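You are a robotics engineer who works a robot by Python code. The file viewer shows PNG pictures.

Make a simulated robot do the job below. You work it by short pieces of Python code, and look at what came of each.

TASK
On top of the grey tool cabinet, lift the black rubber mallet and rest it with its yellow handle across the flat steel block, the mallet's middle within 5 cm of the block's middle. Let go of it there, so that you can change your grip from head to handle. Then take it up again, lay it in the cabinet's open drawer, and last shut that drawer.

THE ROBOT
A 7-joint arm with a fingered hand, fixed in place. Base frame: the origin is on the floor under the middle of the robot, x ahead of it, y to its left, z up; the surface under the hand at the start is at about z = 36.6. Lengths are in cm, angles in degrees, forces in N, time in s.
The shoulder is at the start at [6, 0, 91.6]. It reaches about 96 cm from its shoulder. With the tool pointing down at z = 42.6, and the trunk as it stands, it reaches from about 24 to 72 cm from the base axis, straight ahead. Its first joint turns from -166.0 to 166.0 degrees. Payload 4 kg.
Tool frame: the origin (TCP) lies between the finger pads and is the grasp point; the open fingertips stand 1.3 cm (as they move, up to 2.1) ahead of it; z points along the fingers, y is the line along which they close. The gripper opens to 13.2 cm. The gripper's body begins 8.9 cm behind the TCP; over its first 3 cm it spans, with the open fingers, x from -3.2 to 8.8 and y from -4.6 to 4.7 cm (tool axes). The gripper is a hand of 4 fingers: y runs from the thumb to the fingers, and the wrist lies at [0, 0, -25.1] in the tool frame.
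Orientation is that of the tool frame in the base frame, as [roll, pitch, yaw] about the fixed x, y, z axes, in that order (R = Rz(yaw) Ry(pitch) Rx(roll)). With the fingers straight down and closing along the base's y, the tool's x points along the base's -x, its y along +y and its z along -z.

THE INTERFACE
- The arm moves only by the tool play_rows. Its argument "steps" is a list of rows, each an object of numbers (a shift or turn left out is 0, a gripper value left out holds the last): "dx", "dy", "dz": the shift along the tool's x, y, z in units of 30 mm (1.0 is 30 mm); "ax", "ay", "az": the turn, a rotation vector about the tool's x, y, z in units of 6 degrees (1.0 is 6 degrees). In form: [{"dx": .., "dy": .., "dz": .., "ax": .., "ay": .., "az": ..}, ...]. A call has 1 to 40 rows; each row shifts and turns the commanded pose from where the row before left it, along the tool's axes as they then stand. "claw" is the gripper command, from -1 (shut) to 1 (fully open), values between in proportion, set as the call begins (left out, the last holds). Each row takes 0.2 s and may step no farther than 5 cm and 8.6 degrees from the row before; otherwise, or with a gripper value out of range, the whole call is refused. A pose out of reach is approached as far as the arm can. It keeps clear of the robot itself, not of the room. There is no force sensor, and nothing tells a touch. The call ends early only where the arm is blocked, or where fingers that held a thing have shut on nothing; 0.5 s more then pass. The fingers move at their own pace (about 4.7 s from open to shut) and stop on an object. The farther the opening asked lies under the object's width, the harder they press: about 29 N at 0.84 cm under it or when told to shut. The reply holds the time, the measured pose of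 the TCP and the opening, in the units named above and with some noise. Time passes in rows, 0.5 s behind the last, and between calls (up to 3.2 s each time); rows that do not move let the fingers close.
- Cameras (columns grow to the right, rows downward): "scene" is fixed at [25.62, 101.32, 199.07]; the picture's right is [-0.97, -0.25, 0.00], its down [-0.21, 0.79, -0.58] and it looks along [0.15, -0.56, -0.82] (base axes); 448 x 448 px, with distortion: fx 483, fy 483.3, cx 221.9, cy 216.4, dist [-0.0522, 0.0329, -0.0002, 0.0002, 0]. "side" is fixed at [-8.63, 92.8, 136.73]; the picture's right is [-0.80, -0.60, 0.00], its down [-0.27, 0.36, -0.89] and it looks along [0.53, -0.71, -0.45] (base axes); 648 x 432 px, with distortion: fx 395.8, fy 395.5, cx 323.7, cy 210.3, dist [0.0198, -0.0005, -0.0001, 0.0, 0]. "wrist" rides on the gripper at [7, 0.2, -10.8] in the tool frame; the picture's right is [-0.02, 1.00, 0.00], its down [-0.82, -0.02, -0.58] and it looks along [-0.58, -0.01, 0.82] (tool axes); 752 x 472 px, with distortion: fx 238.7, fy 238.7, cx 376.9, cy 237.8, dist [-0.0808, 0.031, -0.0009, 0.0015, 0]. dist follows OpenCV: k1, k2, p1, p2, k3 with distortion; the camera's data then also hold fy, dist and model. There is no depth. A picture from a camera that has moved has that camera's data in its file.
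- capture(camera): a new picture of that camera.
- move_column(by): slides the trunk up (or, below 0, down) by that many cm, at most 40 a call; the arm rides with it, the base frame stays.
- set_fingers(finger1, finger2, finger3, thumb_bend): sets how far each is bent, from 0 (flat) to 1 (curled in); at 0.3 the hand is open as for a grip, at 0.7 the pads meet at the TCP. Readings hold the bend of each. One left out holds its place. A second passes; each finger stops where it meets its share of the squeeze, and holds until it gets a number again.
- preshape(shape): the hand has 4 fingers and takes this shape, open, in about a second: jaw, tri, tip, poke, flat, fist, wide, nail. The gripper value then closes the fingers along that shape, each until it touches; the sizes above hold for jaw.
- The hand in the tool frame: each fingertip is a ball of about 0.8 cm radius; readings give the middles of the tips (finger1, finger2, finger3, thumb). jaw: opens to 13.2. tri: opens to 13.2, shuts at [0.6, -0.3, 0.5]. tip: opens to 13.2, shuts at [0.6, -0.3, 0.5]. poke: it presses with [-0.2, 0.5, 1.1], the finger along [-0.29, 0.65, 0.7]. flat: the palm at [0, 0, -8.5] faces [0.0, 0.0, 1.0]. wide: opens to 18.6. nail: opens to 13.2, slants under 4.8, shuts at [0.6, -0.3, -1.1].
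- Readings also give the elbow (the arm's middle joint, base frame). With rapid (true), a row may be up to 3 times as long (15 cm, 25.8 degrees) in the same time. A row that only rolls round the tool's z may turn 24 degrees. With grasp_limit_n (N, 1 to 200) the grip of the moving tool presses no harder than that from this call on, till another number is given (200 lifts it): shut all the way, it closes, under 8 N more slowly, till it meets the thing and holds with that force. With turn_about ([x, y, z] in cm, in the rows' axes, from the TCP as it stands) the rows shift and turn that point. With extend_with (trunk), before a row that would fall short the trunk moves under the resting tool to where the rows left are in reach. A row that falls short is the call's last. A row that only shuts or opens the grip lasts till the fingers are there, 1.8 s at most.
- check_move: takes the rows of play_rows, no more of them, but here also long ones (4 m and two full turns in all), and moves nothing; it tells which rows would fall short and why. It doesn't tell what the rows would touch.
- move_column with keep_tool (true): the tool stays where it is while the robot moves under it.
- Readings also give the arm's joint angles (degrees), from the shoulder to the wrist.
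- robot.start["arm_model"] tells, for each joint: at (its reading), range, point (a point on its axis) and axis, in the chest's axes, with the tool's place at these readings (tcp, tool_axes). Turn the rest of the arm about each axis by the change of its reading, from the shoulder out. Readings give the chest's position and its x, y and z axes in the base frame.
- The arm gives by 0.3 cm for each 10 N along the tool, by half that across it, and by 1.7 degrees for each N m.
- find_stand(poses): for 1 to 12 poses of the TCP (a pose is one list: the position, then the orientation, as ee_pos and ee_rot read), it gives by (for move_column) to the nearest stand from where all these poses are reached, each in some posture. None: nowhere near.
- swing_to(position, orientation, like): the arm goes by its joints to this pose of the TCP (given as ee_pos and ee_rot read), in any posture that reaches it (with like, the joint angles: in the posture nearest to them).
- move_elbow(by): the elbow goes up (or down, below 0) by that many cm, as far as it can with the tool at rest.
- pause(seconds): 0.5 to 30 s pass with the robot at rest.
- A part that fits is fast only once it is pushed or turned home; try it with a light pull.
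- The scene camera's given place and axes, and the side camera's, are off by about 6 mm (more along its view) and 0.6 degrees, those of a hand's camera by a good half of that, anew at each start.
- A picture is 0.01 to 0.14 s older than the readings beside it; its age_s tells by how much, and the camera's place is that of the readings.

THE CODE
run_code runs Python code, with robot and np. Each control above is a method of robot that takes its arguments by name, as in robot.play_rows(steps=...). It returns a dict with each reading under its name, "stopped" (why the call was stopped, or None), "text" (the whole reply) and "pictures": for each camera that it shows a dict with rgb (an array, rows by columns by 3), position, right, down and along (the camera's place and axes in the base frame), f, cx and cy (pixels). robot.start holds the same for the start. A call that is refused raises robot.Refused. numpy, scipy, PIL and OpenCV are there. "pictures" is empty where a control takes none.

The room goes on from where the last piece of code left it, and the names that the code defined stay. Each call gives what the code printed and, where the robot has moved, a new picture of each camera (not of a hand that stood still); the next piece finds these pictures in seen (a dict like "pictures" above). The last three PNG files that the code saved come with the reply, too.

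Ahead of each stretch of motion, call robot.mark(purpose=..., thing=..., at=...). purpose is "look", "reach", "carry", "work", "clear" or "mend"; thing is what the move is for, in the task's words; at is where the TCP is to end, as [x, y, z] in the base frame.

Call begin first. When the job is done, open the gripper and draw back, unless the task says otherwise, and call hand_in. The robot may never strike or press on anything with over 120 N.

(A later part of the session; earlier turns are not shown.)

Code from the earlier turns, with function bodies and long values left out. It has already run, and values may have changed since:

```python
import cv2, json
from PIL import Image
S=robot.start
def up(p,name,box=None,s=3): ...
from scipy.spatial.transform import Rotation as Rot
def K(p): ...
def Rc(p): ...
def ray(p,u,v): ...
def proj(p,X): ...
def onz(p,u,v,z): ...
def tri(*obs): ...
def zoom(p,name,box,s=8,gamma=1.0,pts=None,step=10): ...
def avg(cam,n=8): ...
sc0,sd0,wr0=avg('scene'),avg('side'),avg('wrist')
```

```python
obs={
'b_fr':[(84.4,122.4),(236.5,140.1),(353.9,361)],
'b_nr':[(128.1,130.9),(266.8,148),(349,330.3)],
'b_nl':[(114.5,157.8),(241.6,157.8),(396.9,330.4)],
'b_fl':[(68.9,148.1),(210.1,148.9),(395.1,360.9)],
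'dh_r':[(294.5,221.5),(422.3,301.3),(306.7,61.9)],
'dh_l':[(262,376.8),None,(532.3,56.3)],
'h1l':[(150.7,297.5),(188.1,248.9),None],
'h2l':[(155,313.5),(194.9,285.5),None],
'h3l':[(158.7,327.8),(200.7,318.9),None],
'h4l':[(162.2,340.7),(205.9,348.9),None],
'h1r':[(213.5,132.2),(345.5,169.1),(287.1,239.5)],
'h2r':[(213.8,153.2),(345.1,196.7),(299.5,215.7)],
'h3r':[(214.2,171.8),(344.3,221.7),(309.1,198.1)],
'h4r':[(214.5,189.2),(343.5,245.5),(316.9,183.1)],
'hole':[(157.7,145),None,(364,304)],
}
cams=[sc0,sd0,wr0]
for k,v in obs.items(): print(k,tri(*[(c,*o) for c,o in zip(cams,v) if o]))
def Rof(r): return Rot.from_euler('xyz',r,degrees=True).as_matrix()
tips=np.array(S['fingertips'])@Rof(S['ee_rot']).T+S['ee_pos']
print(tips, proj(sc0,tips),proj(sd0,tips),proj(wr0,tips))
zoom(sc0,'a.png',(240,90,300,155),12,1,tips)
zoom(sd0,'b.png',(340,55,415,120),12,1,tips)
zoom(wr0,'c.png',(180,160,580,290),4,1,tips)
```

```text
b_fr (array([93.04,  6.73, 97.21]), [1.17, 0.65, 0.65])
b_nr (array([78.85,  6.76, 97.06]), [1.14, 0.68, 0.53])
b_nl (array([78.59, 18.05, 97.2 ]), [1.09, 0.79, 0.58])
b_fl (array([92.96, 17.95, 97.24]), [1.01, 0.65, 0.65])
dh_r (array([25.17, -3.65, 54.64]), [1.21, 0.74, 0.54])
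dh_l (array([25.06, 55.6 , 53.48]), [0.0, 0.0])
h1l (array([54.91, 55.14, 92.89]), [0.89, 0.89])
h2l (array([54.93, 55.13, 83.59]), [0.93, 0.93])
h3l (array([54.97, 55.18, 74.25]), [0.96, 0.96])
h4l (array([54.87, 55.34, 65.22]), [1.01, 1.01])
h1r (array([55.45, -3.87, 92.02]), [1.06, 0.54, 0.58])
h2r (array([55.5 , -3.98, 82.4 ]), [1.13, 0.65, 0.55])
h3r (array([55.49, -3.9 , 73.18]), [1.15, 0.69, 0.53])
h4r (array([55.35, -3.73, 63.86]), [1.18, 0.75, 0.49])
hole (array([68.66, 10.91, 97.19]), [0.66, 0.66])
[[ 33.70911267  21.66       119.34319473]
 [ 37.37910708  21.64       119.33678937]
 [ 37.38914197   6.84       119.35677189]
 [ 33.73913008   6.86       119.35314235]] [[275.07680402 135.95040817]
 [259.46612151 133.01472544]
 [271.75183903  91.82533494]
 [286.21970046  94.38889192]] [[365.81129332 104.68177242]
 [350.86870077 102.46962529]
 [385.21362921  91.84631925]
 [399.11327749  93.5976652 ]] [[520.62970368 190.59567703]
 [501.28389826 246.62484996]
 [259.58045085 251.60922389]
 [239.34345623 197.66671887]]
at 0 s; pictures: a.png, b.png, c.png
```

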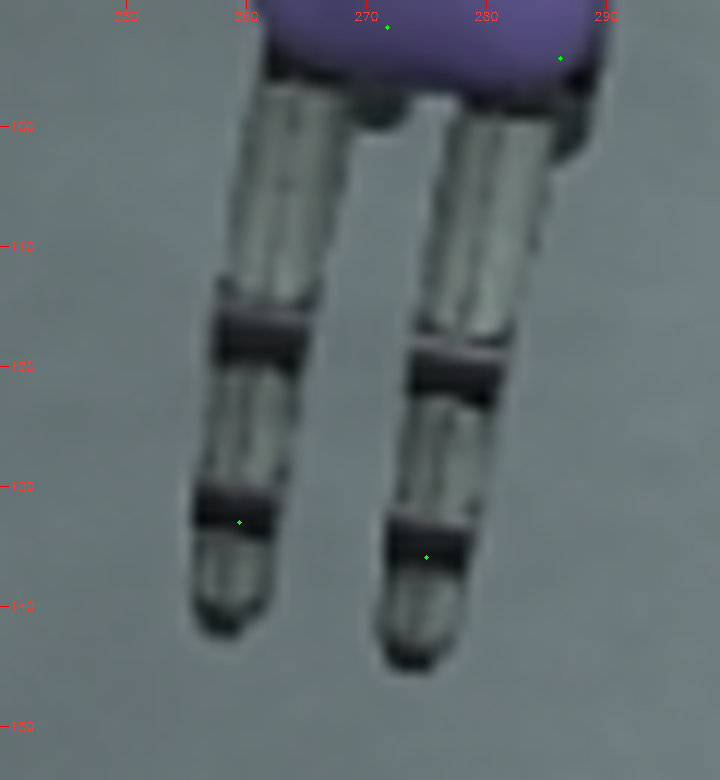

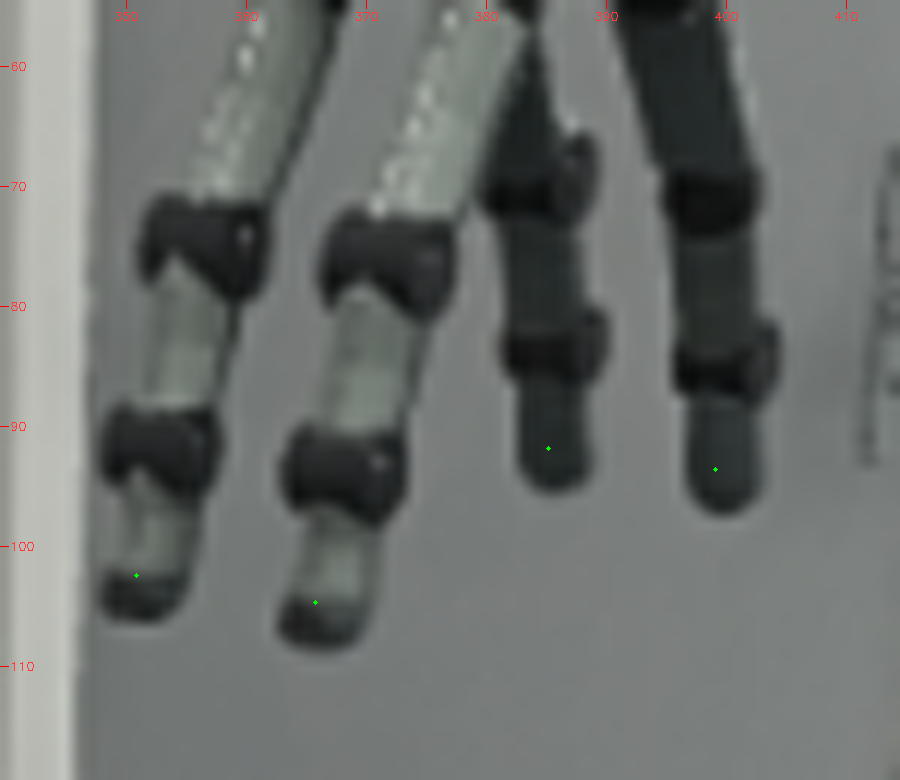

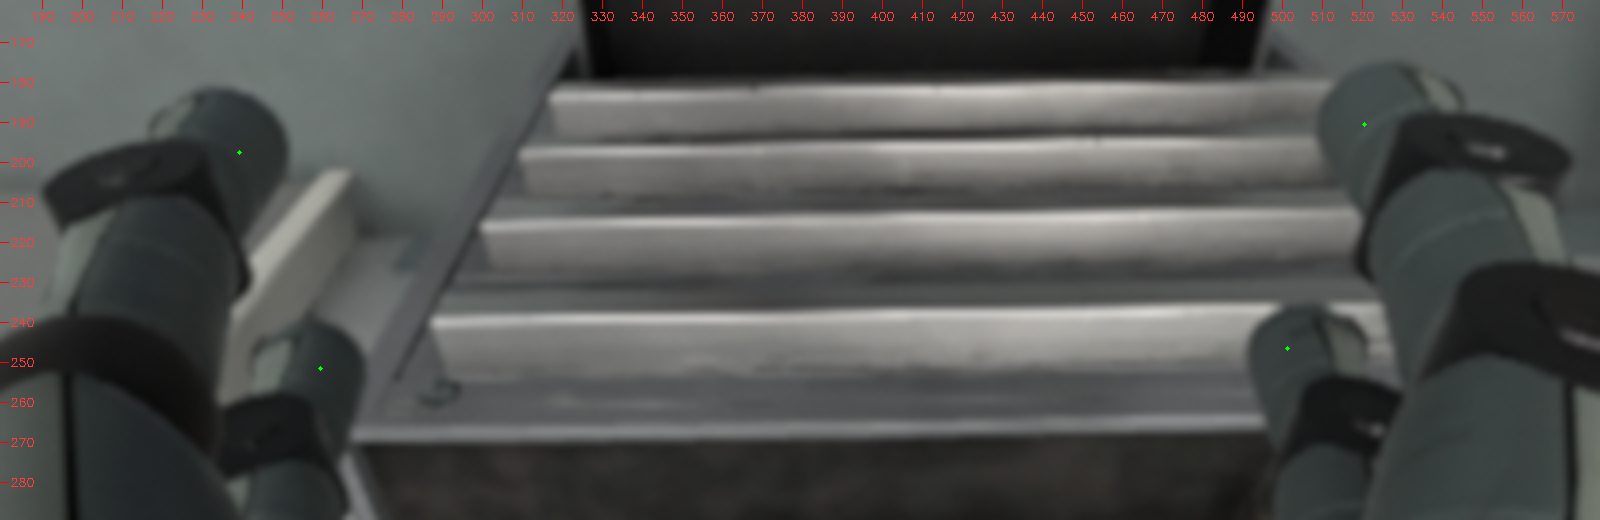

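```python
from scipy.optimize import least_squares
def adj(p,x):
    q=dict(p);R=Rc(p);R2=Rot.from_rotvec(np.radians(x[3:6])).as_matrix()@R
    q['position']=np.array(p['position'])+R.T@x[:3];q['right'],q['down'],q['along']=R2;return q
names=list(obs)
X0=np.array([tri(*[(c,*o) for c,o in zip(cams,obs[k]) if o])[0] for k in names])
known=[(0,tips[0],(274.0,142.2),.7),(0,tips[1],(258.2,139.3),.7),(1,tips[0],(366.2,105.2),.6),(1,tips[1],(351.2,103),.6),(1,tips[2],(385.7,92.5),.6),(1,tips[3],(399.8,94.4),.6),
(2,tips[0],(523,189),2.5),(2,tips[1],(504.5,247),2.5),(2,tips[2],(258,251),2.5),(2,tips[3],(237,195.5),2.5)]
def res(x):
    cs=[adj(c,x[6*i:6*i+6]) for i,c in enumerate(cams)];X=dict(zip(names,x[18:].reshape(-1,3)));r=[]
    for i,s in enumerate((1,1,.55)): r+=list(x[6*i:6*i+6]/(s*np.array([.4,.4,.7,.4,.4,.4])))
    for k in names:
        for c,o in zip(cs,obs[k]):
            if o: r+=list((proj(c,X[k])[0]-o)/.5)
    for i,P,o,s in known: r+=list((proj(cs[i],P)[0]-o)/s)
    for a,b in [('b_fr','b_nr'),('b_nr','b_nl'),('b_nl','b_fl'),('dh_r','dh_l')]+[(f'h{i}l',f'h{i}r') for i in (1,2,3,4)]: r.append((X[a][2]-X[b][2])/.05)
    for s in 'lr':
        for i in (1,2,3): r+=list((X[f'h{i}{s}']-X[f'h{i+1}{s}'])[:2]/.08)
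    return np.array(r)
sol=least_squares(res,np.r_[np.zeros(18),X0.ravel()])
print(sol.cost,len(sol.fun),sol.x[:18].reshape(3,6).round(2))
cov=np.linalg.inv(sol.jac.T@sol.jac);sd=np.sqrt(np.diag(cov))
for k,P,s in zip(names,sol.x[18:].reshape(-1,3),sd[18:].reshape(-1,3)):print(k,P.round(2),s.round(2))
CAL=dict(zip(('scene','side','wrist'),sol.x[:18].reshape(3,6)))
sc,sd_,wr=[adj(c,CAL[n]) for c,n in zip(cams,CAL)]
print('block bottom nl',tri((sc,114.4,160.6),(sd_,241.8,161.6),(wr,396,325)))
print('cab corner top near-left',tri((sc,127.5,303.7),(sd_,154.3,235.7)))
print('cab floor',onz(sc,163,402,0))
print('drawer front top r',tri((sc,284,213.5),(sd_,413.5,292.5),(wr,300.5,81)))
print('drawer front top l',tri((sc,246.2,381),(wr,536,75)))
print('drawer side wall top r',tri((sc,279.5,225.7),(wr,312.5,84)))
print('drawer side wall top l',tri((sc,243.5,380.4),(wr,518,79.5)))
for z in (35,36.6,38,40,42): print(z,onz(sc,204,228.7,z).round(1),onz(sc,274,243.5,z).round(1),onz(sd_,312,293.5,z).round(1),onz(sd_,380,325.5,z).round(1),onz(wr,322,86,z).round(1),onz(wr,333,175,z).round(1),onz(wr,498.5,82,z).round(1),onz(wr,480,173,z).round(1))
```

```text
9.745956980401008 136 [[ 0.07 -0.48  0.37 -0.48 -0.12  0.02]
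 [-0.06  0.27 -0.5  -0.18  0.05  0.06]
 [-0.    0.04  0.28 -0.05  0.06  0.11]]
b_fr [93.02  6.37 97.61] [0.36 0.22 0.22]
b_nr [78.7   6.47 97.61] [0.28 0.19 0.22]
b_nl [78.53 17.68 97.62] [0.27 0.17 0.22]
b_fl [92.91 17.58 97.62] [0.35 0.2  0.22]
dh_r [25.25 -4.12 55.32] [0.18 0.29 0.43]
dh_l [25.19 54.27 55.32] [0.22 0.25 0.43]
h1l [55.43 54.18 92.61] [0.22 0.2  0.21]
h2l [55.43 54.17 83.19] [0.22 0.2  0.26]
h3l [55.43 54.18 73.88] [0.23 0.2  0.32]
h4l [55.44 54.18 64.49] [0.24 0.21 0.38]
h1r [55.41 -4.18 92.61] [0.19 0.21 0.21]
h2r [55.4  -4.19 83.19] [0.19 0.21 0.26]
h3r [55.4  -4.19 73.88] [0.19 0.22 0.32]
h4r [55.37 -4.18 64.48] [0.2  0.23 0.37]
hole [67.94 10.62 98.42] [0.26 0.16 0.25]
block bottom nl (array([78.77, 17.54, 96.19]), [0.17, 0.16, 0.14])
cab corner top near-left (array([58.93, 58.86, 96.74]), [0.04, 0.04])
cab floor [61.20067824 56.25064537  0.        ]
drawer front top r (array([29.51, -6.71, 55.13]), [0.15, 0.08, 0.09])
drawer front top l (array([29.35, 56.65, 55.42]), [0.07, 0.07])
drawer side wall top r (array([30.39, -4.7 , 49.96]), [0.01, 0.01])
drawer side wall top l (array([30.39, 54.95, 49.76]), [0.02, 0.02])
35 [60.6 -6.  35. ] [31.4 -6.1 35. ] [71.3 -6.1 35. ] [40.4 -6.6 35. ] [31.4 -5.  35. ] [63.7 -5.  35. ] [31.4 55.8 35. ] [64.  56.1 35. ]
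36.6 [60.3 -4.9 36.6] [31.3 -5.1 36.6] [70.1 -4.5 36.6] [39.6 -5.1 36.6] [31.4 -4.7 36.6] [63.1 -4.7 36.6] [31.3 55.1 36.6] [63.4 55.4 36.6]
38 [60. -4. 38.] [31.3 -4.2 38. ] [69.  -3.2 38. ] [38.9 -3.7 38. ] [31.4 -4.4 38. ] [62.6 -4.4 38. ] [31.3 54.5 38. ] [62.8 54.8 38. ]
40 [59.6 -2.7 40. ] [31.2 -2.9 40. ] [67.4 -1.2 40. ] [37.9 -1.7 40. ] [31.3 -4.  40. ] [61.8 -4.  40. ] [31.2 53.6 40. ] [62.1 54.  40. ]
42 [59.1 -1.4 42. ] [31.1 -1.6 42. ] [65.8  0.7 42. ] [37.   0.3 42. ] [31.2 -3.6 42. ] [61.1 -3.6 42. ] [31.2 52.8 42. ] [61.4 53.1 42. ]
at 0 s; pictures: none, as the robot has not moved
```

```python
print('head face near',tri((sc,139.5,224.5),(sd_,220.2,189.2)))
print('handle at head',tri((sc,127.2,211.5),(sd_,222.5,178.8),(wr,488,302.8)))
print('yellow/black',tri((sc,148,167.8),(sd_,262.5,165.2),(wr,406.3,301)))
print('end',tri((sc,158.5,146.5),(sd_,285.5,159),(wr,362,299.7)))
print('can spout tip',tri((sc,26,143),(sd_,159,103.5)))
print('can cap',tri((sc,13,198),(sd_,122.5,140)))
for n,uv in dict(fr=((73,87.5),(247,128)),nr=((205,110.5),(344,150))).items(): print(n,tri((sc,*uv[0]),(sd_,*uv[1])))
def cyl(c,a,L,r,n=24):
    a=np.array(a,float);a/=np.linalg.norm(a);u=np.cross(a,[0,0,1.]);u/=np.linalg.norm(u);v=np.cross(a,u)
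    t=np.linspace(0,2*np.pi,n,endpoint=False)
    return np.vstack([np.array(c)+s*L/2*a+r*(np.outer(np.cos(t),u)+np.outer(np.sin(t),v)) for s in(-1,1)])
P=cyl([69.4,41.5,98.9],[1,-.05,0],10,2.8)
zoom(sc,'a.png',(90,190,160,245),14,.55,P)
zoom(sd_,'b.png',(175,160,245,210),14,.55,P)
zoom(wr,'c.png',(460,270,530,340),12,.55,P)
```

```text
head face near (array([63.32, 38.23, 98.49]), [0.02, 0.02])
handle at head (array([66.94, 35.38, 99.43]), [0.63, 0.79, 0.26])
yellow/black (array([67.83, 19.34, 98.03]), [0.1, 0.08, 0.13])
end (array([67.86, 10.08, 97.31]), [0.14, 0.19, 0.09])
can spout tip (array([ 93.13,  32.  , 114.01]), [0.04, 0.04])
can cap (array([ 93.07,  43.93, 106.67]), [0.2, 0.2])
fr (array([103.9 ,  -8.55,  96.88]), [0.05, 0.05])
nr (array([59.21, -8.55, 96.92]), [0.04, 0.04])
at 0 s; pictures: a.png, b.png, c.png
```

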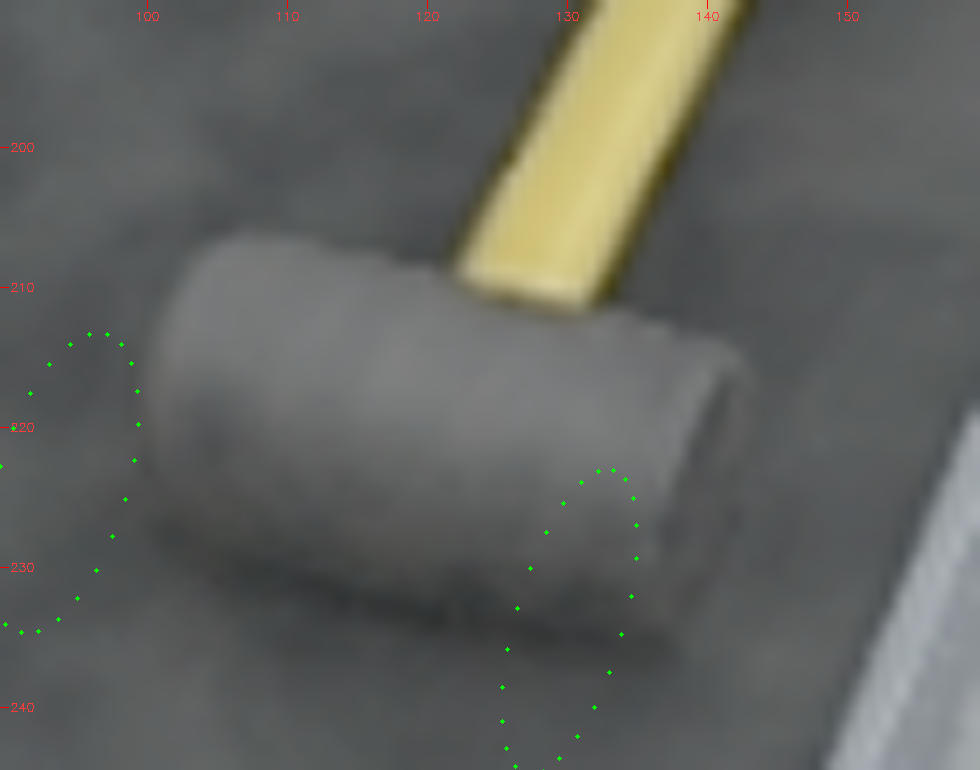

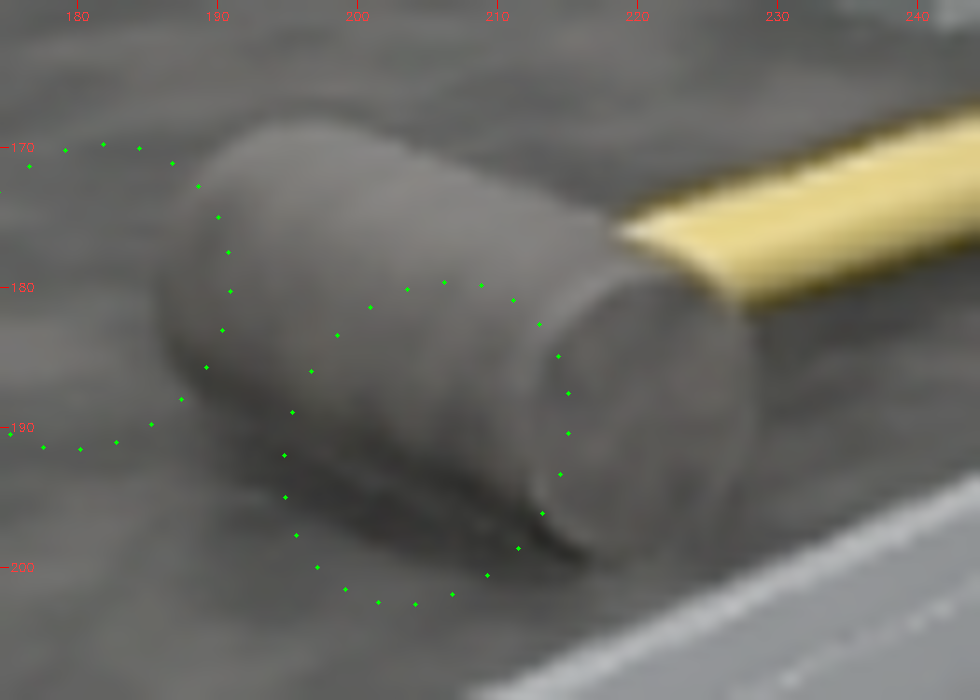

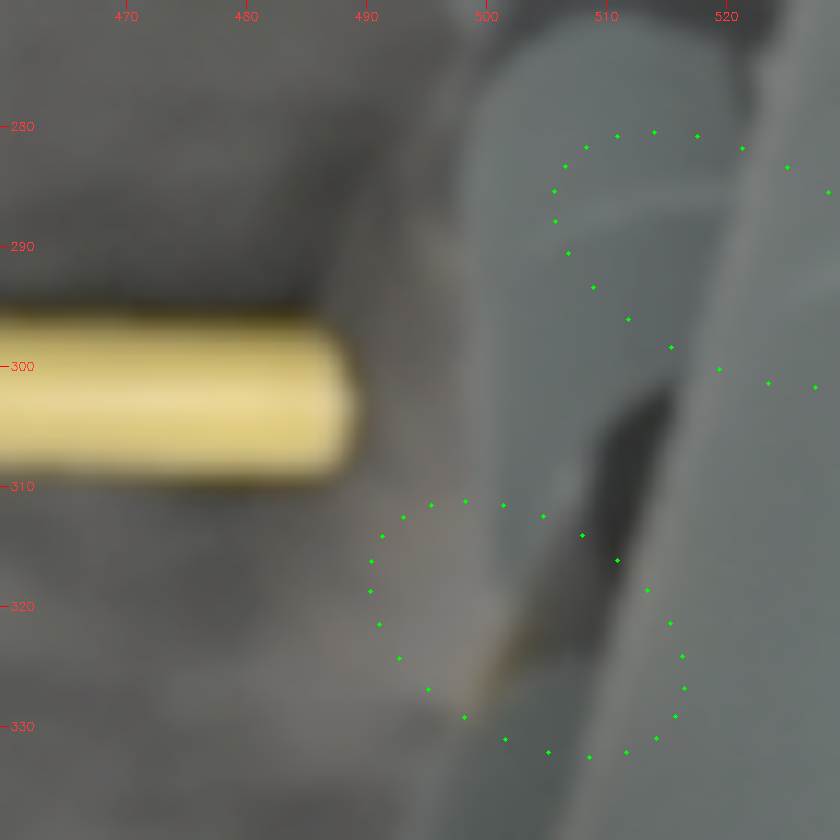

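```python
H=np.array([67.95,38.25,98.6]);E=np.array([67.85,9.2,97.3])
P=np.vstack([cyl(H,[1,0,0],9.2,2.5),cyl((H+E)/2,H-E,np.linalg.norm(H-E),1.2,12),np.linspace(H,E,15)])
zoom(sc,'a.png',(90,135,175,245),10,.55,P)
zoom(sd_,'b.png',(175,145,300,210),11,.55,P)
zoom(wr,'c.png',(345,270,530,340),8,.55,P)
for pose in ([68,38.2,99,180,0,180],[85.8,25,99,180,0,180],[85.8,15,99,180,0,90],[85.8,15,99,180,0,-90],[73,12,99,180,0,90],[73,12,99,180,0,-90],[73,12,99,180,0,180],[78,12,99,180,0,180],[80,12,99,180,0,180],[42,25,40,180,0,90],[42,25,40,180,0,-90]):
    print(pose,robot.find_stand(poses=[pose])['text'])
```

```text
[68, 38.2, 99, 180, 0, 180] by: None
[85.8, 25, 99, 180, 0, 180] by: None
[85.8, 15, 99, 180, 0, 90] by: None
[85.8, 15, 99, 180, 0, -90] by: None
[73, 12, 99, 180, 0, 90] by: None
[73, 12, 99, 180, 0, -90] by: None
[73, 12, 99, 180, 0, 180] by: None
[78, 12, 99, 180, 0, 180] by: None
[80, 12, 99, 180, 0, 180] by: None
[42, 25, 40, 180, 0, 90] by: 0.0
[42, 25, 40, 180, 0, -90] by: 0.0
at 0 s; pictures: scene, wrist, side, a.png, b.png, c.png
```

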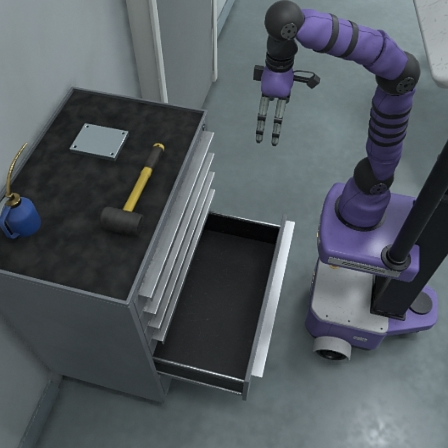

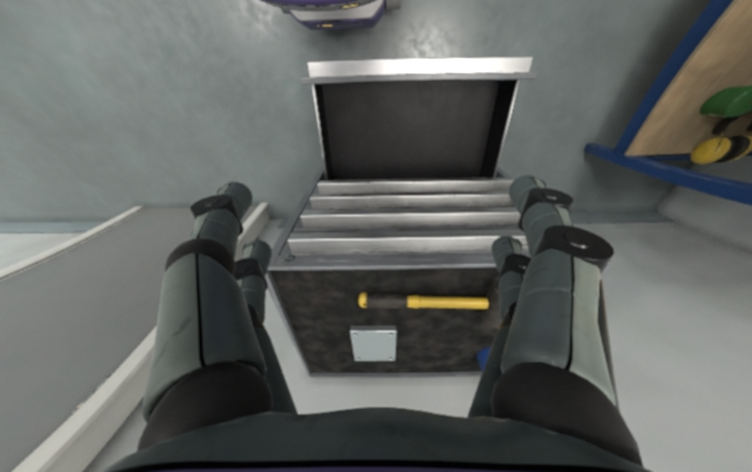

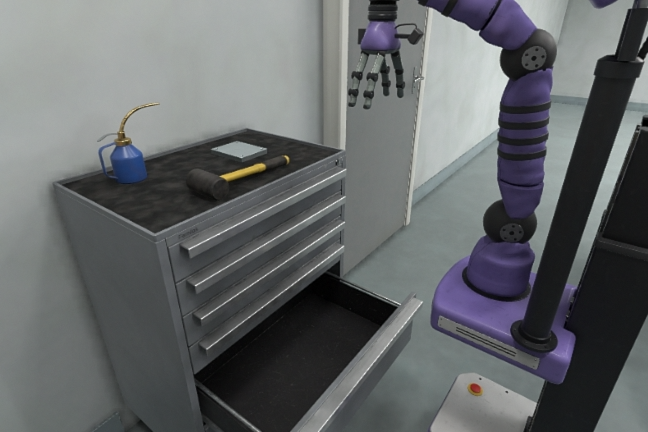

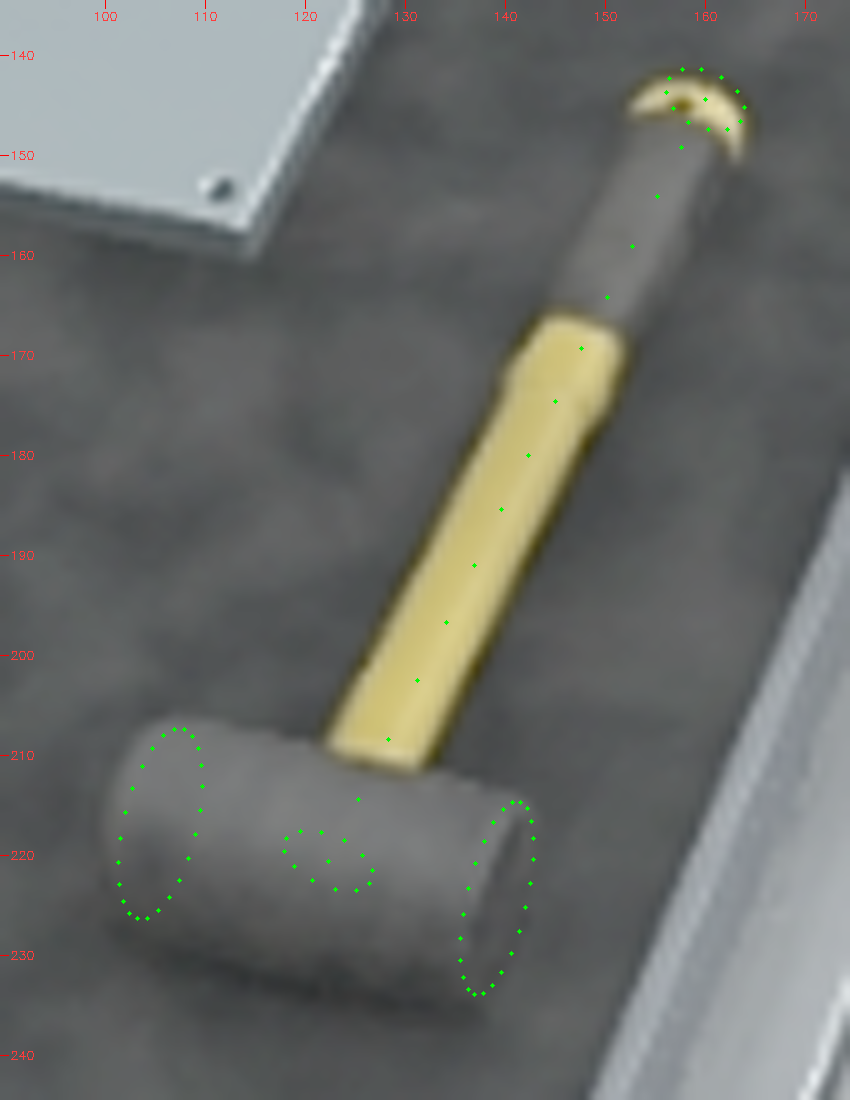

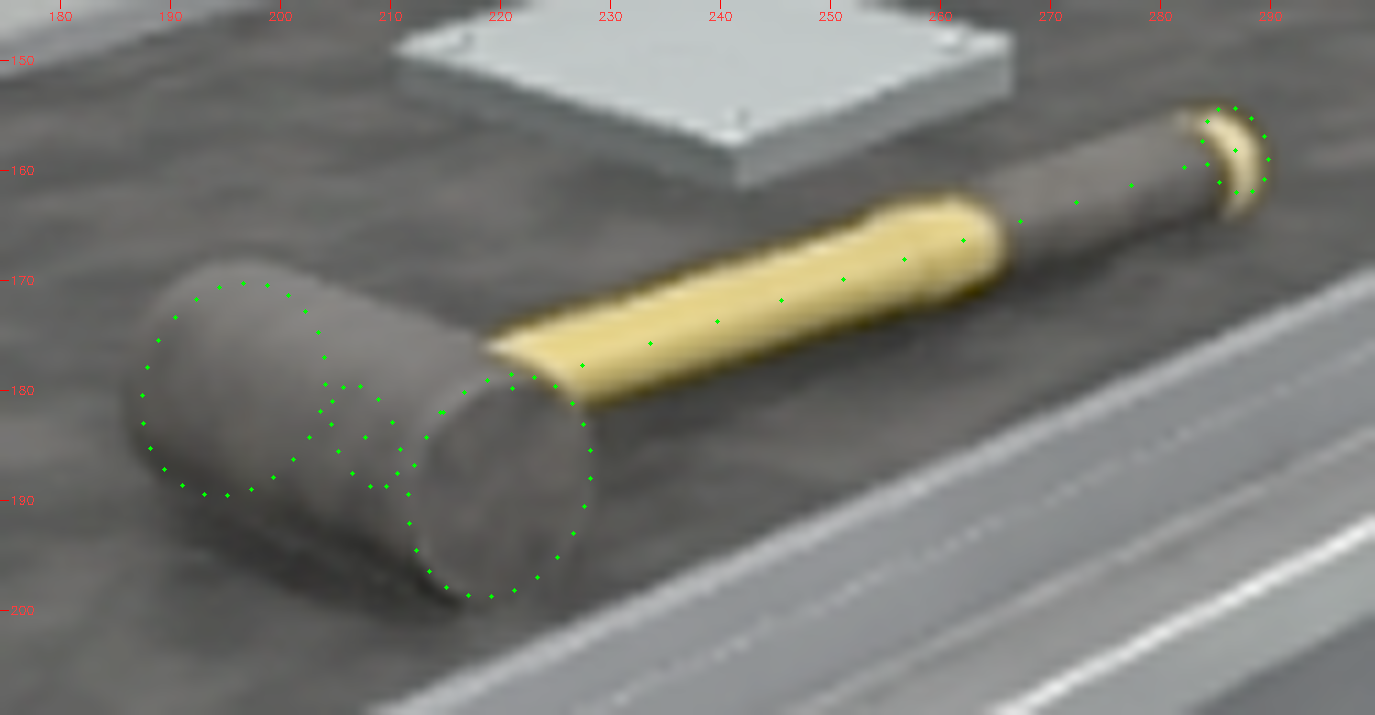

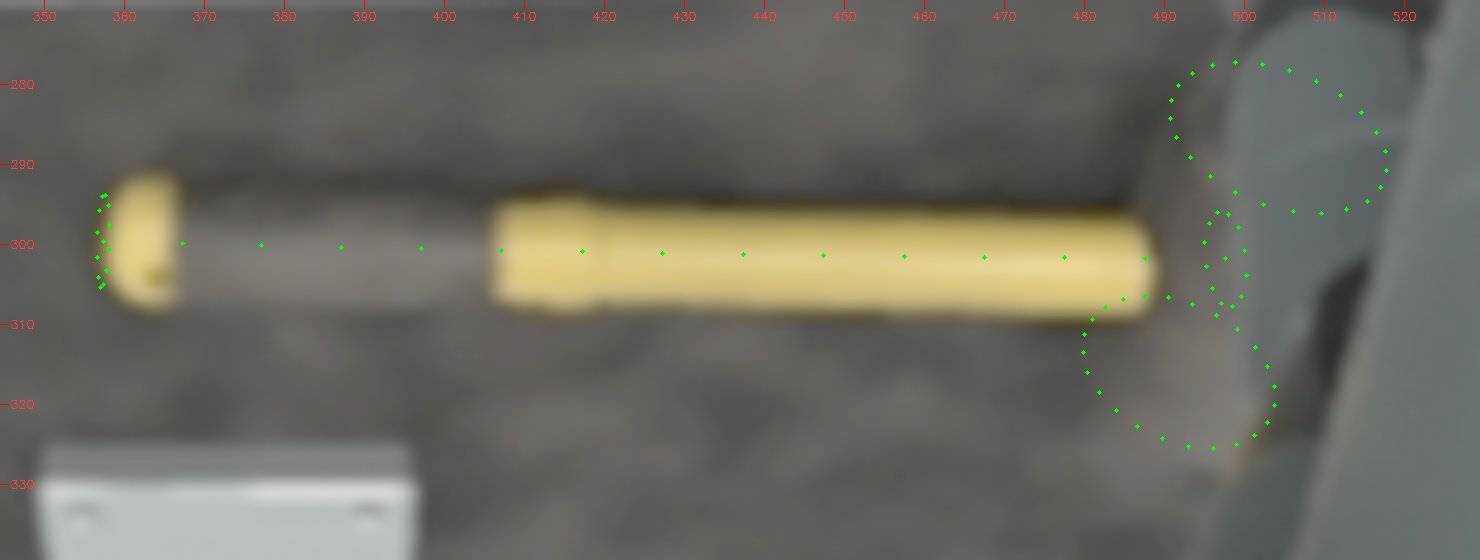

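```python
AM=S['arm_model'];q0=np.array(AM['at']);LIM=np.array(AM['range'])
def fk(q,cz):
    R=np.eye(3);t=np.zeros(3);pts=[]
    for i in range(7):
        p=np.array(AM['point'][i]);a=np.array(AM['axis'][i]);a=a/np.linalg.norm(a)
        pts.append(R@p+t)
        Ri=Rot.from_rotvec(a*np.radians(q[i]-q0[i])).as_matrix()
        t=R@(p-Ri@p)+t;R=R@Ri
    o=np.array([0.03,0.02,cz])
    return R@np.array(AM['tcp'])+t+o,R@np.array(AM['tool_axes']).T,np.array(pts)+o
def ik(P,R,cz,qs):
    def f(q):
        p,r,_=fk(q,cz);return np.r_[p-P,30*Rot.from_matrix(r@R.T).as_rotvec(),1e-3*(q-qs)]
    s=least_squares(f,np.clip(qs,LIM[:,0]+1,LIM[:,1]-1),bounds=(LIM[:,0],LIM[:,1]));return s.x,np.linalg.norm(s.fun[:6])
def Rw(ax,d): return Rot.from_euler(ax,d,degrees=True).as_matrix()
def eul(R): return Rot.from_matrix(R).as_euler('xyz',degrees=True)
def down(yaw): return Rof([180,0,yaw])
def rows_from(poses,P,R):
    rows=[]
    for p,r in poses:
        d=R.T@(p-P)/3;a=np.degrees(Rot.from_matrix(R.T@r).as_rotvec())/6
        rows.append(dict(zip(('dx','dy','dz','ax','ay','az'),map(float,np.r_[d,a]))));P,R=p,r
    return rows
H=np.array([68.1,38.25,98.8]);B=np.array([85.8,12.03,97.6])
P0=np.array(S['ee_pos']);R0=Rof(S['ee_rot'])
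for th,s in((5,8),(7,6),(8,5),(10,3)):
    R1=Rw('x',s)@Rw('y',-th)@down(90);P1=H-R1[:,2]*1.1
    R2=Rw('z',90)@R1;P2=np.array([71.8,12,98.8])-R2[:,2]*1.1
    print(th,s,R1[:,2].round(2))
    for P,R in((P1,R1),(P1+[0,0,5],R1),(P2+[0,0,5],R2),(P2,R2)):
        q,e=ik(P,R,114.5,np.array([-20,60,0,40,0,80,0.]));print('   ',np.linalg.norm(P-25.1*R[:,2]-[6,0,114.5]).round(1),q.round(),round(e,2))
    print(robot.check_move(steps=rows_from([(P1,R1)],P0,R0))['text'])
    print(robot.find_stand(poses=[list(P1)+list(eul(R1))])['text'],robot.find_stand(poses=[list(P2)+list(eul(R2))])['text'])
for x in (66,68,70,71,72): print(x,robot.find_stand(poses=[[x,12,99,180,0,180]])['text'])
```

```text
5 8 [ 0.09  0.14 -0.99]
    69.9 [-30.  69.  -0.  27.   5.  76.  30.] 0.0
    70.8 [-30.  72.   1.  12.   4.  87.  31.] 0.25
    71.7 [ -7.  72.   8.  12.  -1. 102. -80.] 1.03
    70.8 [ -7.  76.   7.  12.  -1.  99. -80.] 0.33
would fall short: row 1 (row 1: joint 6 at its end (1 is at the shoulder); short by 13.4 cm and 27.0 degrees; the last pose is in reach with the trunk moved by 20.0 cm; with extend_with the robot looks for a place from which the rows are in reach)
fingertips at the last pose, as now bent (base frame): [[75.5, 39.9, 100.4], [75.5, 36.3, 99.9], [60.7, 36.5, 98.6], [60.7, 40.0, 99.1]]
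by: None by: None
7 6 [ 0.12  0.1  -0.99]
    69.5 [-32.  67.  -2.  31.   3.  73.  31.] 0.0
    70.4 [-31.  72.  -0.  13.   2.  87.  31.] 0.02
    70.7 [ -6.  72.   8.  12.   0. 101. -80.] 0.24
    69.8 [ -5.  69.  12.  27.  -3.  89. -80.] 0.0
would fall short: row 1 (row 1: the arm is stretched; short by 12.3 cm and 24.0 degrees; the last pose is in reach with the trunk moved by 20.0 cm; with extend_with the robot looks for a place from which the rows are in reach)
fingertips at the last pose, as now bent (base frame): [[75.4, 39.9, 100.6], [75.4, 36.3, 100.2], [60.7, 36.5, 98.4], [60.7, 40.1, 98.8]]
by: None by: None
8 5 [ 0.14  0.09 -0.99]
    69.4 [-32.  66.  -3.  32.   3.  72.  31.] 0.0
    70.3 [-32.  68.  -2.  19.   2.  83.  32.] 0.0
    70.2 [ -5.  68.  11.  21.  -1.  95. -80.] 0.0
    69.3 [ -3.  67.  14.  33.  -4.  85. -80.] 0.0
would fall short: row 1 (row 1: the arm is stretched; short by 12.1 cm and 24.0 degrees; the last pose is in reach with the trunk moved by 20.0 cm; with extend_with the robot looks for a place from which the rows are in reach)
fingertips at the last pose, as now bent (base frame): [[75.4, 39.9, 100.7], [75.4, 36.3, 100.4], [60.7, 36.5, 98.3], [60.7, 40.1, 98.6]]
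by: None by: None
10 3 [ 0.17  0.05 -0.98]
    69.1 [-34.  65.  -5.  35.   1.  70.  32.] 0.0
    70.0 [-33.  66.  -4.  25.   1.  79.  32.] 0.0
    69.2 [ -2.  62.  15.  33.  -3.  87. -80.] 0.0
    68.3 [ -1.  63.  17.  40.  -4.  79. -80.] 0.0
would fall short: row 1 (row 1: the arm is stretched; short by 11.2 cm and 22.0 degrees; the last pose is in reach with the trunk moved by 20.0 cm; with extend_with the robot looks for a place from which the rows are in reach)
fingertips at the last pose, as now bent (base frame): [[75.3, 39.9, 100.9], [75.3, 36.3, 100.7], [60.8, 36.5, 98.1], [60.8, 40.1, 98.3]]
by: None by: None
66 by: 20.0
68 by: 20.0
70 by: 20.0
71 by: None
72 by: None
at 0 s; pictures: scene, wrist, side
```

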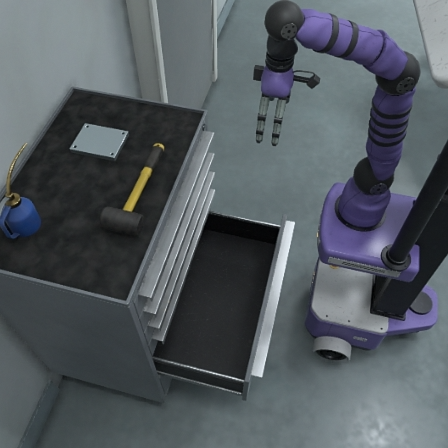

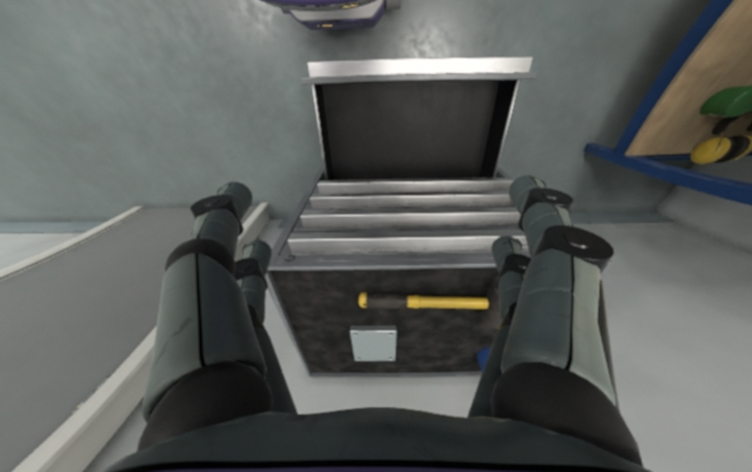

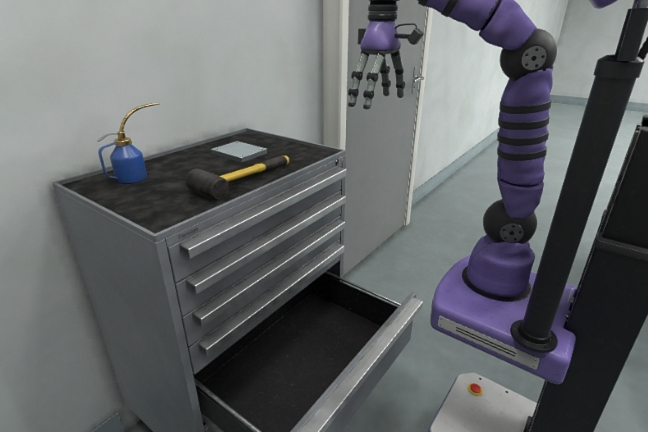

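```python
robot.mark(purpose="reach",thing="black rubber mallet (head)",at=[67.5,38.2,99.8])
r=robot.move_column(by=22.8,keep_tool=True);print(r['text'])
P0=np.array(r['ee_pos']);R0=Rof(r['ee_rot'])
for th,s in((5,8),(7,6),(8,5),(10,3)):
    R1=Rw('x',s)@Rw('y',-th)@down(90);P1=H-R1[:,2]*1.1
    R2=Rw('z',90)@R1;P2=np.array([71.8,12,98.8])-R2[:,2]*1.1
    print(th,s,robot.check_move(steps=rows_from([(P1-7*R1[:,2],R1),(P1,R1),(P1+[-2,-2,4],R1),(P2+[-1,0,3],R2),(P2,R2)],P0,R0))['text'])
```

```text
time: 4.1
ee_pos: [35.57, 14.03, 119.93]
ee_rot: [180.0, -0.1, 179.6]
finger_gap: 13.19
shape: jaw
bend: [0.3, 0.3, 0.3, 0.3]
fingertips: [[1.83, 7.39, 0.51], [-1.84, 7.37, 0.51], [-1.85, -7.43, 0.49], [1.8, -7.41, 0.5]]
joint angles: [-19.4, -5.7, 5.8, 113.2, 0.6, 72.5, -64.9]
elbow: [5.91, 0.65, 151.34]
trunk travel left (down, up): [-58.9, 0.1]
chest position: [-0.1, 0.05, 114.26]
chest axes: [[1.0, -0.0045, 0.0005], [0.0045, 1.0, 0.0001], [-0.0005, -0.0001, 1.0]]
5 8 would fall short: row 5 (row 5: the arm is stretched; short by 2.2 cm and 0.0 degrees; no clear posture reaches the last pose from here; it does with the tool turned by [0.0, -15.0, -1.0] degrees about the base axes; with extend_with the robot looks for a place from which the rows are in reach)
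fingertips at the last pose, as now bent (base frame): [[70.2, 19.8, 100.3], [73.7, 19.8, 99.8], [73.7, 5.1, 98.6], [70.1, 5.0, 99.1]]
7 6 every row is in reach
fingertips at the last pose, as now bent (base frame): [[70.2, 19.7, 100.5], [73.7, 19.8, 100.2], [73.7, 5.1, 98.4], [70.1, 5.1, 98.7]]
8 5 every row is in reach
fingertips at the last pose, as now bent (base frame): [[70.1, 19.7, 100.6], [73.7, 19.7, 100.3], [73.7, 5.1, 98.3], [70.1, 5.1, 98.6]]
10 3 every row is in reach
fingertips at the last pose, as now bent (base frame): [[70.1, 19.7, 100.8], [73.7, 19.7, 100.6], [73.7, 5.1, 98.1], [70.1, 5.1, 98.2]]
at 4 s; pictures: scene, wrist, side
```

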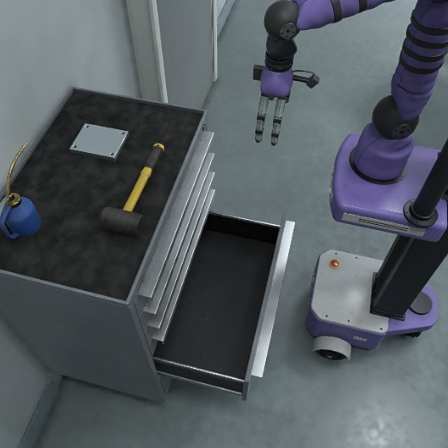

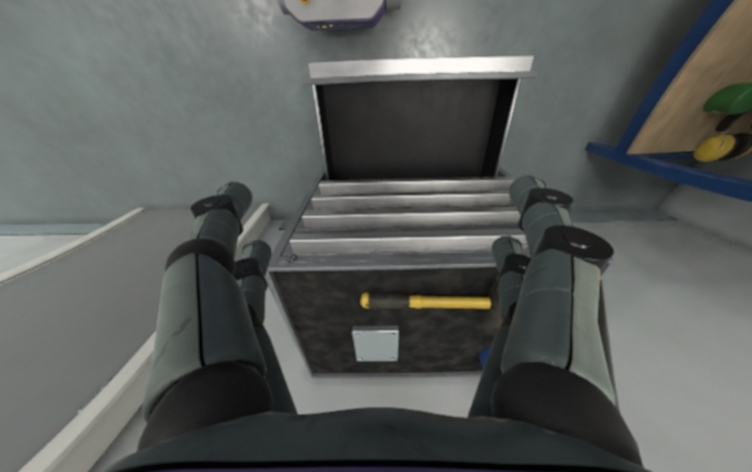

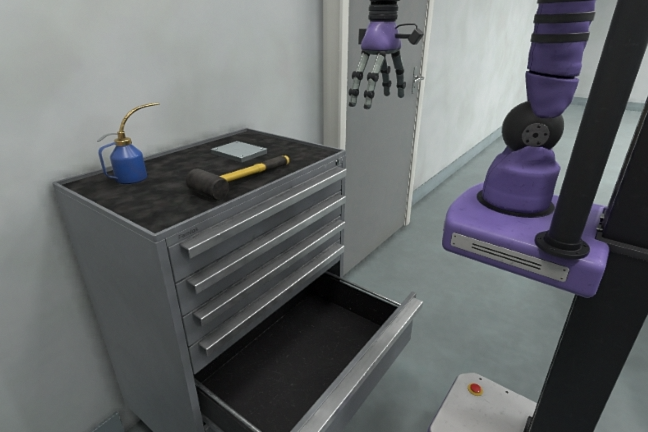

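```python
from scipy.interpolate import PchipInterpolator
def pose(r): return np.array(r['ee_pos'],float),Rof(r['ee_rot'])
def path(keys,v=3.0,w=6.0,nmin=3):
    Ps=np.array([k[0] for k in keys],float);Rb=keys[len(keys)//2][1]
    rv=np.array([Rot.from_matrix(k[1]@Rb.T).as_rotvec() for k in keys])
    d=np.maximum(np.linalg.norm(np.diff(Ps,axis=0),axis=1)/v,np.degrees(np.linalg.norm(np.diff(rv,axis=0),axis=1))/w)+1e-6
    s=np.r_[0,np.cumsum(d)];f=PchipInterpolator(s,np.c_[Ps,rv])
    ss=np.linspace(0,s[-1],400);Y=f(ss)
    dd=np.maximum(np.linalg.norm(np.diff(Y[:,:3],axis=0),axis=1)/v,np.degrees(np.linalg.norm(np.diff(Y[:,3:],axis=0),axis=1))/w)+1e-9
    L=np.r_[0,np.cumsum(dd)]
    n=nmin
    while True:
        sp=np.array([min(1,(i+1)/3.5,(n-i)/3.5) for i in range(n)])
        if sp.sum()>=L[-1]:break
        n+=1
    Y=f(np.interp(np.cumsum(sp)/sp.sum()*L[-1],L,ss))
    return [(y[:3],Rot.from_rotvec(y[3:]).as_matrix()@Rb) for y in Y]
def show(r):
    print('stopped',r['stopped'],'t',r['time'],r['ee_pos'],r['ee_rot'],'gap',r['finger_gap'],'bend',r['bend'],'\n tips',r['fingertips'],'\n q',r['joint angles'],'chest',r['chest position'],'elbow',r['elbow'])
    P,R=pose(r);print(' tips base',(np.array(r['fingertips'])@R.T+P).round(2).tolist())
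def go(keys,v=3.,w=6.,check=False,**kw):
    global CMD,r
    ps=path([CMD]+keys,v,w);rows=rows_from(ps,*CMD)
    c=robot.check_move(steps=rows)['text']
    if check or not c.startswith('every'): print(len(rows),c);return
    r=robot.play_rows(steps=rows,**kw);CMD=ps[-1];print(len(rows),'rows; cmd',CMD[0].round(2),eul(CMD[1]).round(1));show(r)
    if r['stopped']: print(r['text'])
CMD=pose(r)
R1=Rw('x',5)@Rw('y',-8)@down(90);P1=H-R1[:,2]*1.1
Rp=Rw('x',6)@Rw('y',-12)@down(90)
go([(np.array([66.3,37.5,106.5]),Rp)],v=3.5,w=7,claw=1)
```

```text
16 rows; cmd [ 66.3  37.5 106.5] [168.  -6.  90.]
stopped None t 7.7 [66.14, 38.01, 106.43] [167.7, -6.1, 90.4] gap 13.19 bend [0.3, 0.3, 0.3, 0.3] 
 tips [[1.83, 7.39, 0.51], [-1.84, 7.37, 0.51], [-1.85, -7.43, 0.49], [1.8, -7.41, 0.5]] 
 q [-34.9, 53.9, -5.6, 46.5, 3.5, 66.3, 31.3] chest [0.04, 0.06, 114.21] elbow [32.54, 18.26, 132.84]
 tips base [[73.46, 39.77, 107.69], [73.46, 36.12, 107.3], [59.0, 36.34, 104.18], [58.99, 39.97, 104.57]]
at 8 s; pictures: scene, wrist, side
```

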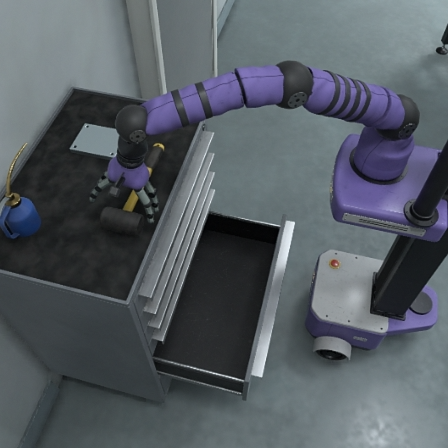

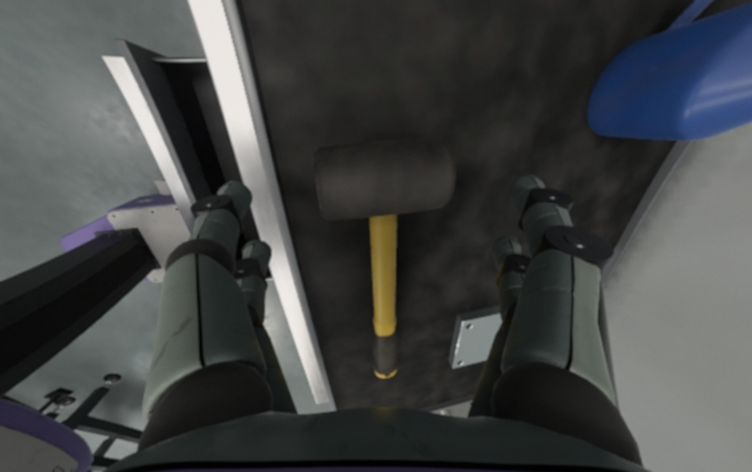

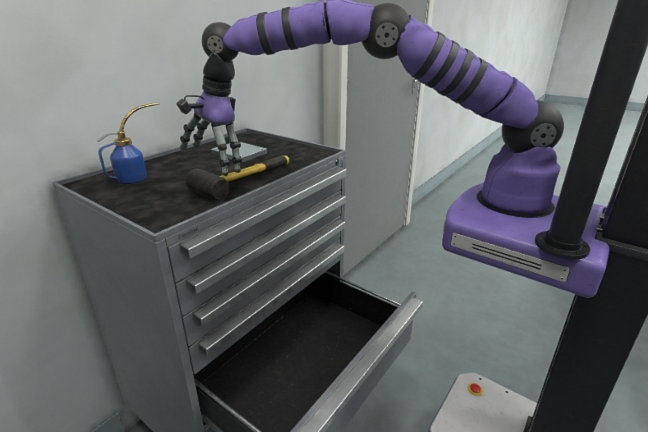

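```python
Ps,Rs=pose(S);D=Rs@R0.T
CMD=(Ps+D@(CMD[0]-P0),D@CMD[1]);print(CMD[0],eul(CMD[1]))
def look(n=6): return [adj(avg(c,n),CAL[c]) for c in('scene','side','wrist')]
sc1,sd1,wr1=look()
P=np.vstack([cyl(H,[1,0,0],9.5,2.6),np.linspace(H,E,15),sol.x[18:30].reshape(4,3)])
Pm,Rm=pose(r);tp=np.array(r['fingertips'])@Rm.T+Pm
zoom(wr1,'c.png',(290,120,520,390),5,.55,P)
zoom(sc1,'a.png',(80,150,175,245),10,.55,np.vstack([P,tp]))
zoom(sd1,'b.png',(170,115,300,210),10,.55,np.vstack([P,tp]))
```

```text
[ 66.10540095  37.95396218 106.42      ] [168.   -6.   90.4]
at 8 s; pictures: c.png, a.png, b.png
```

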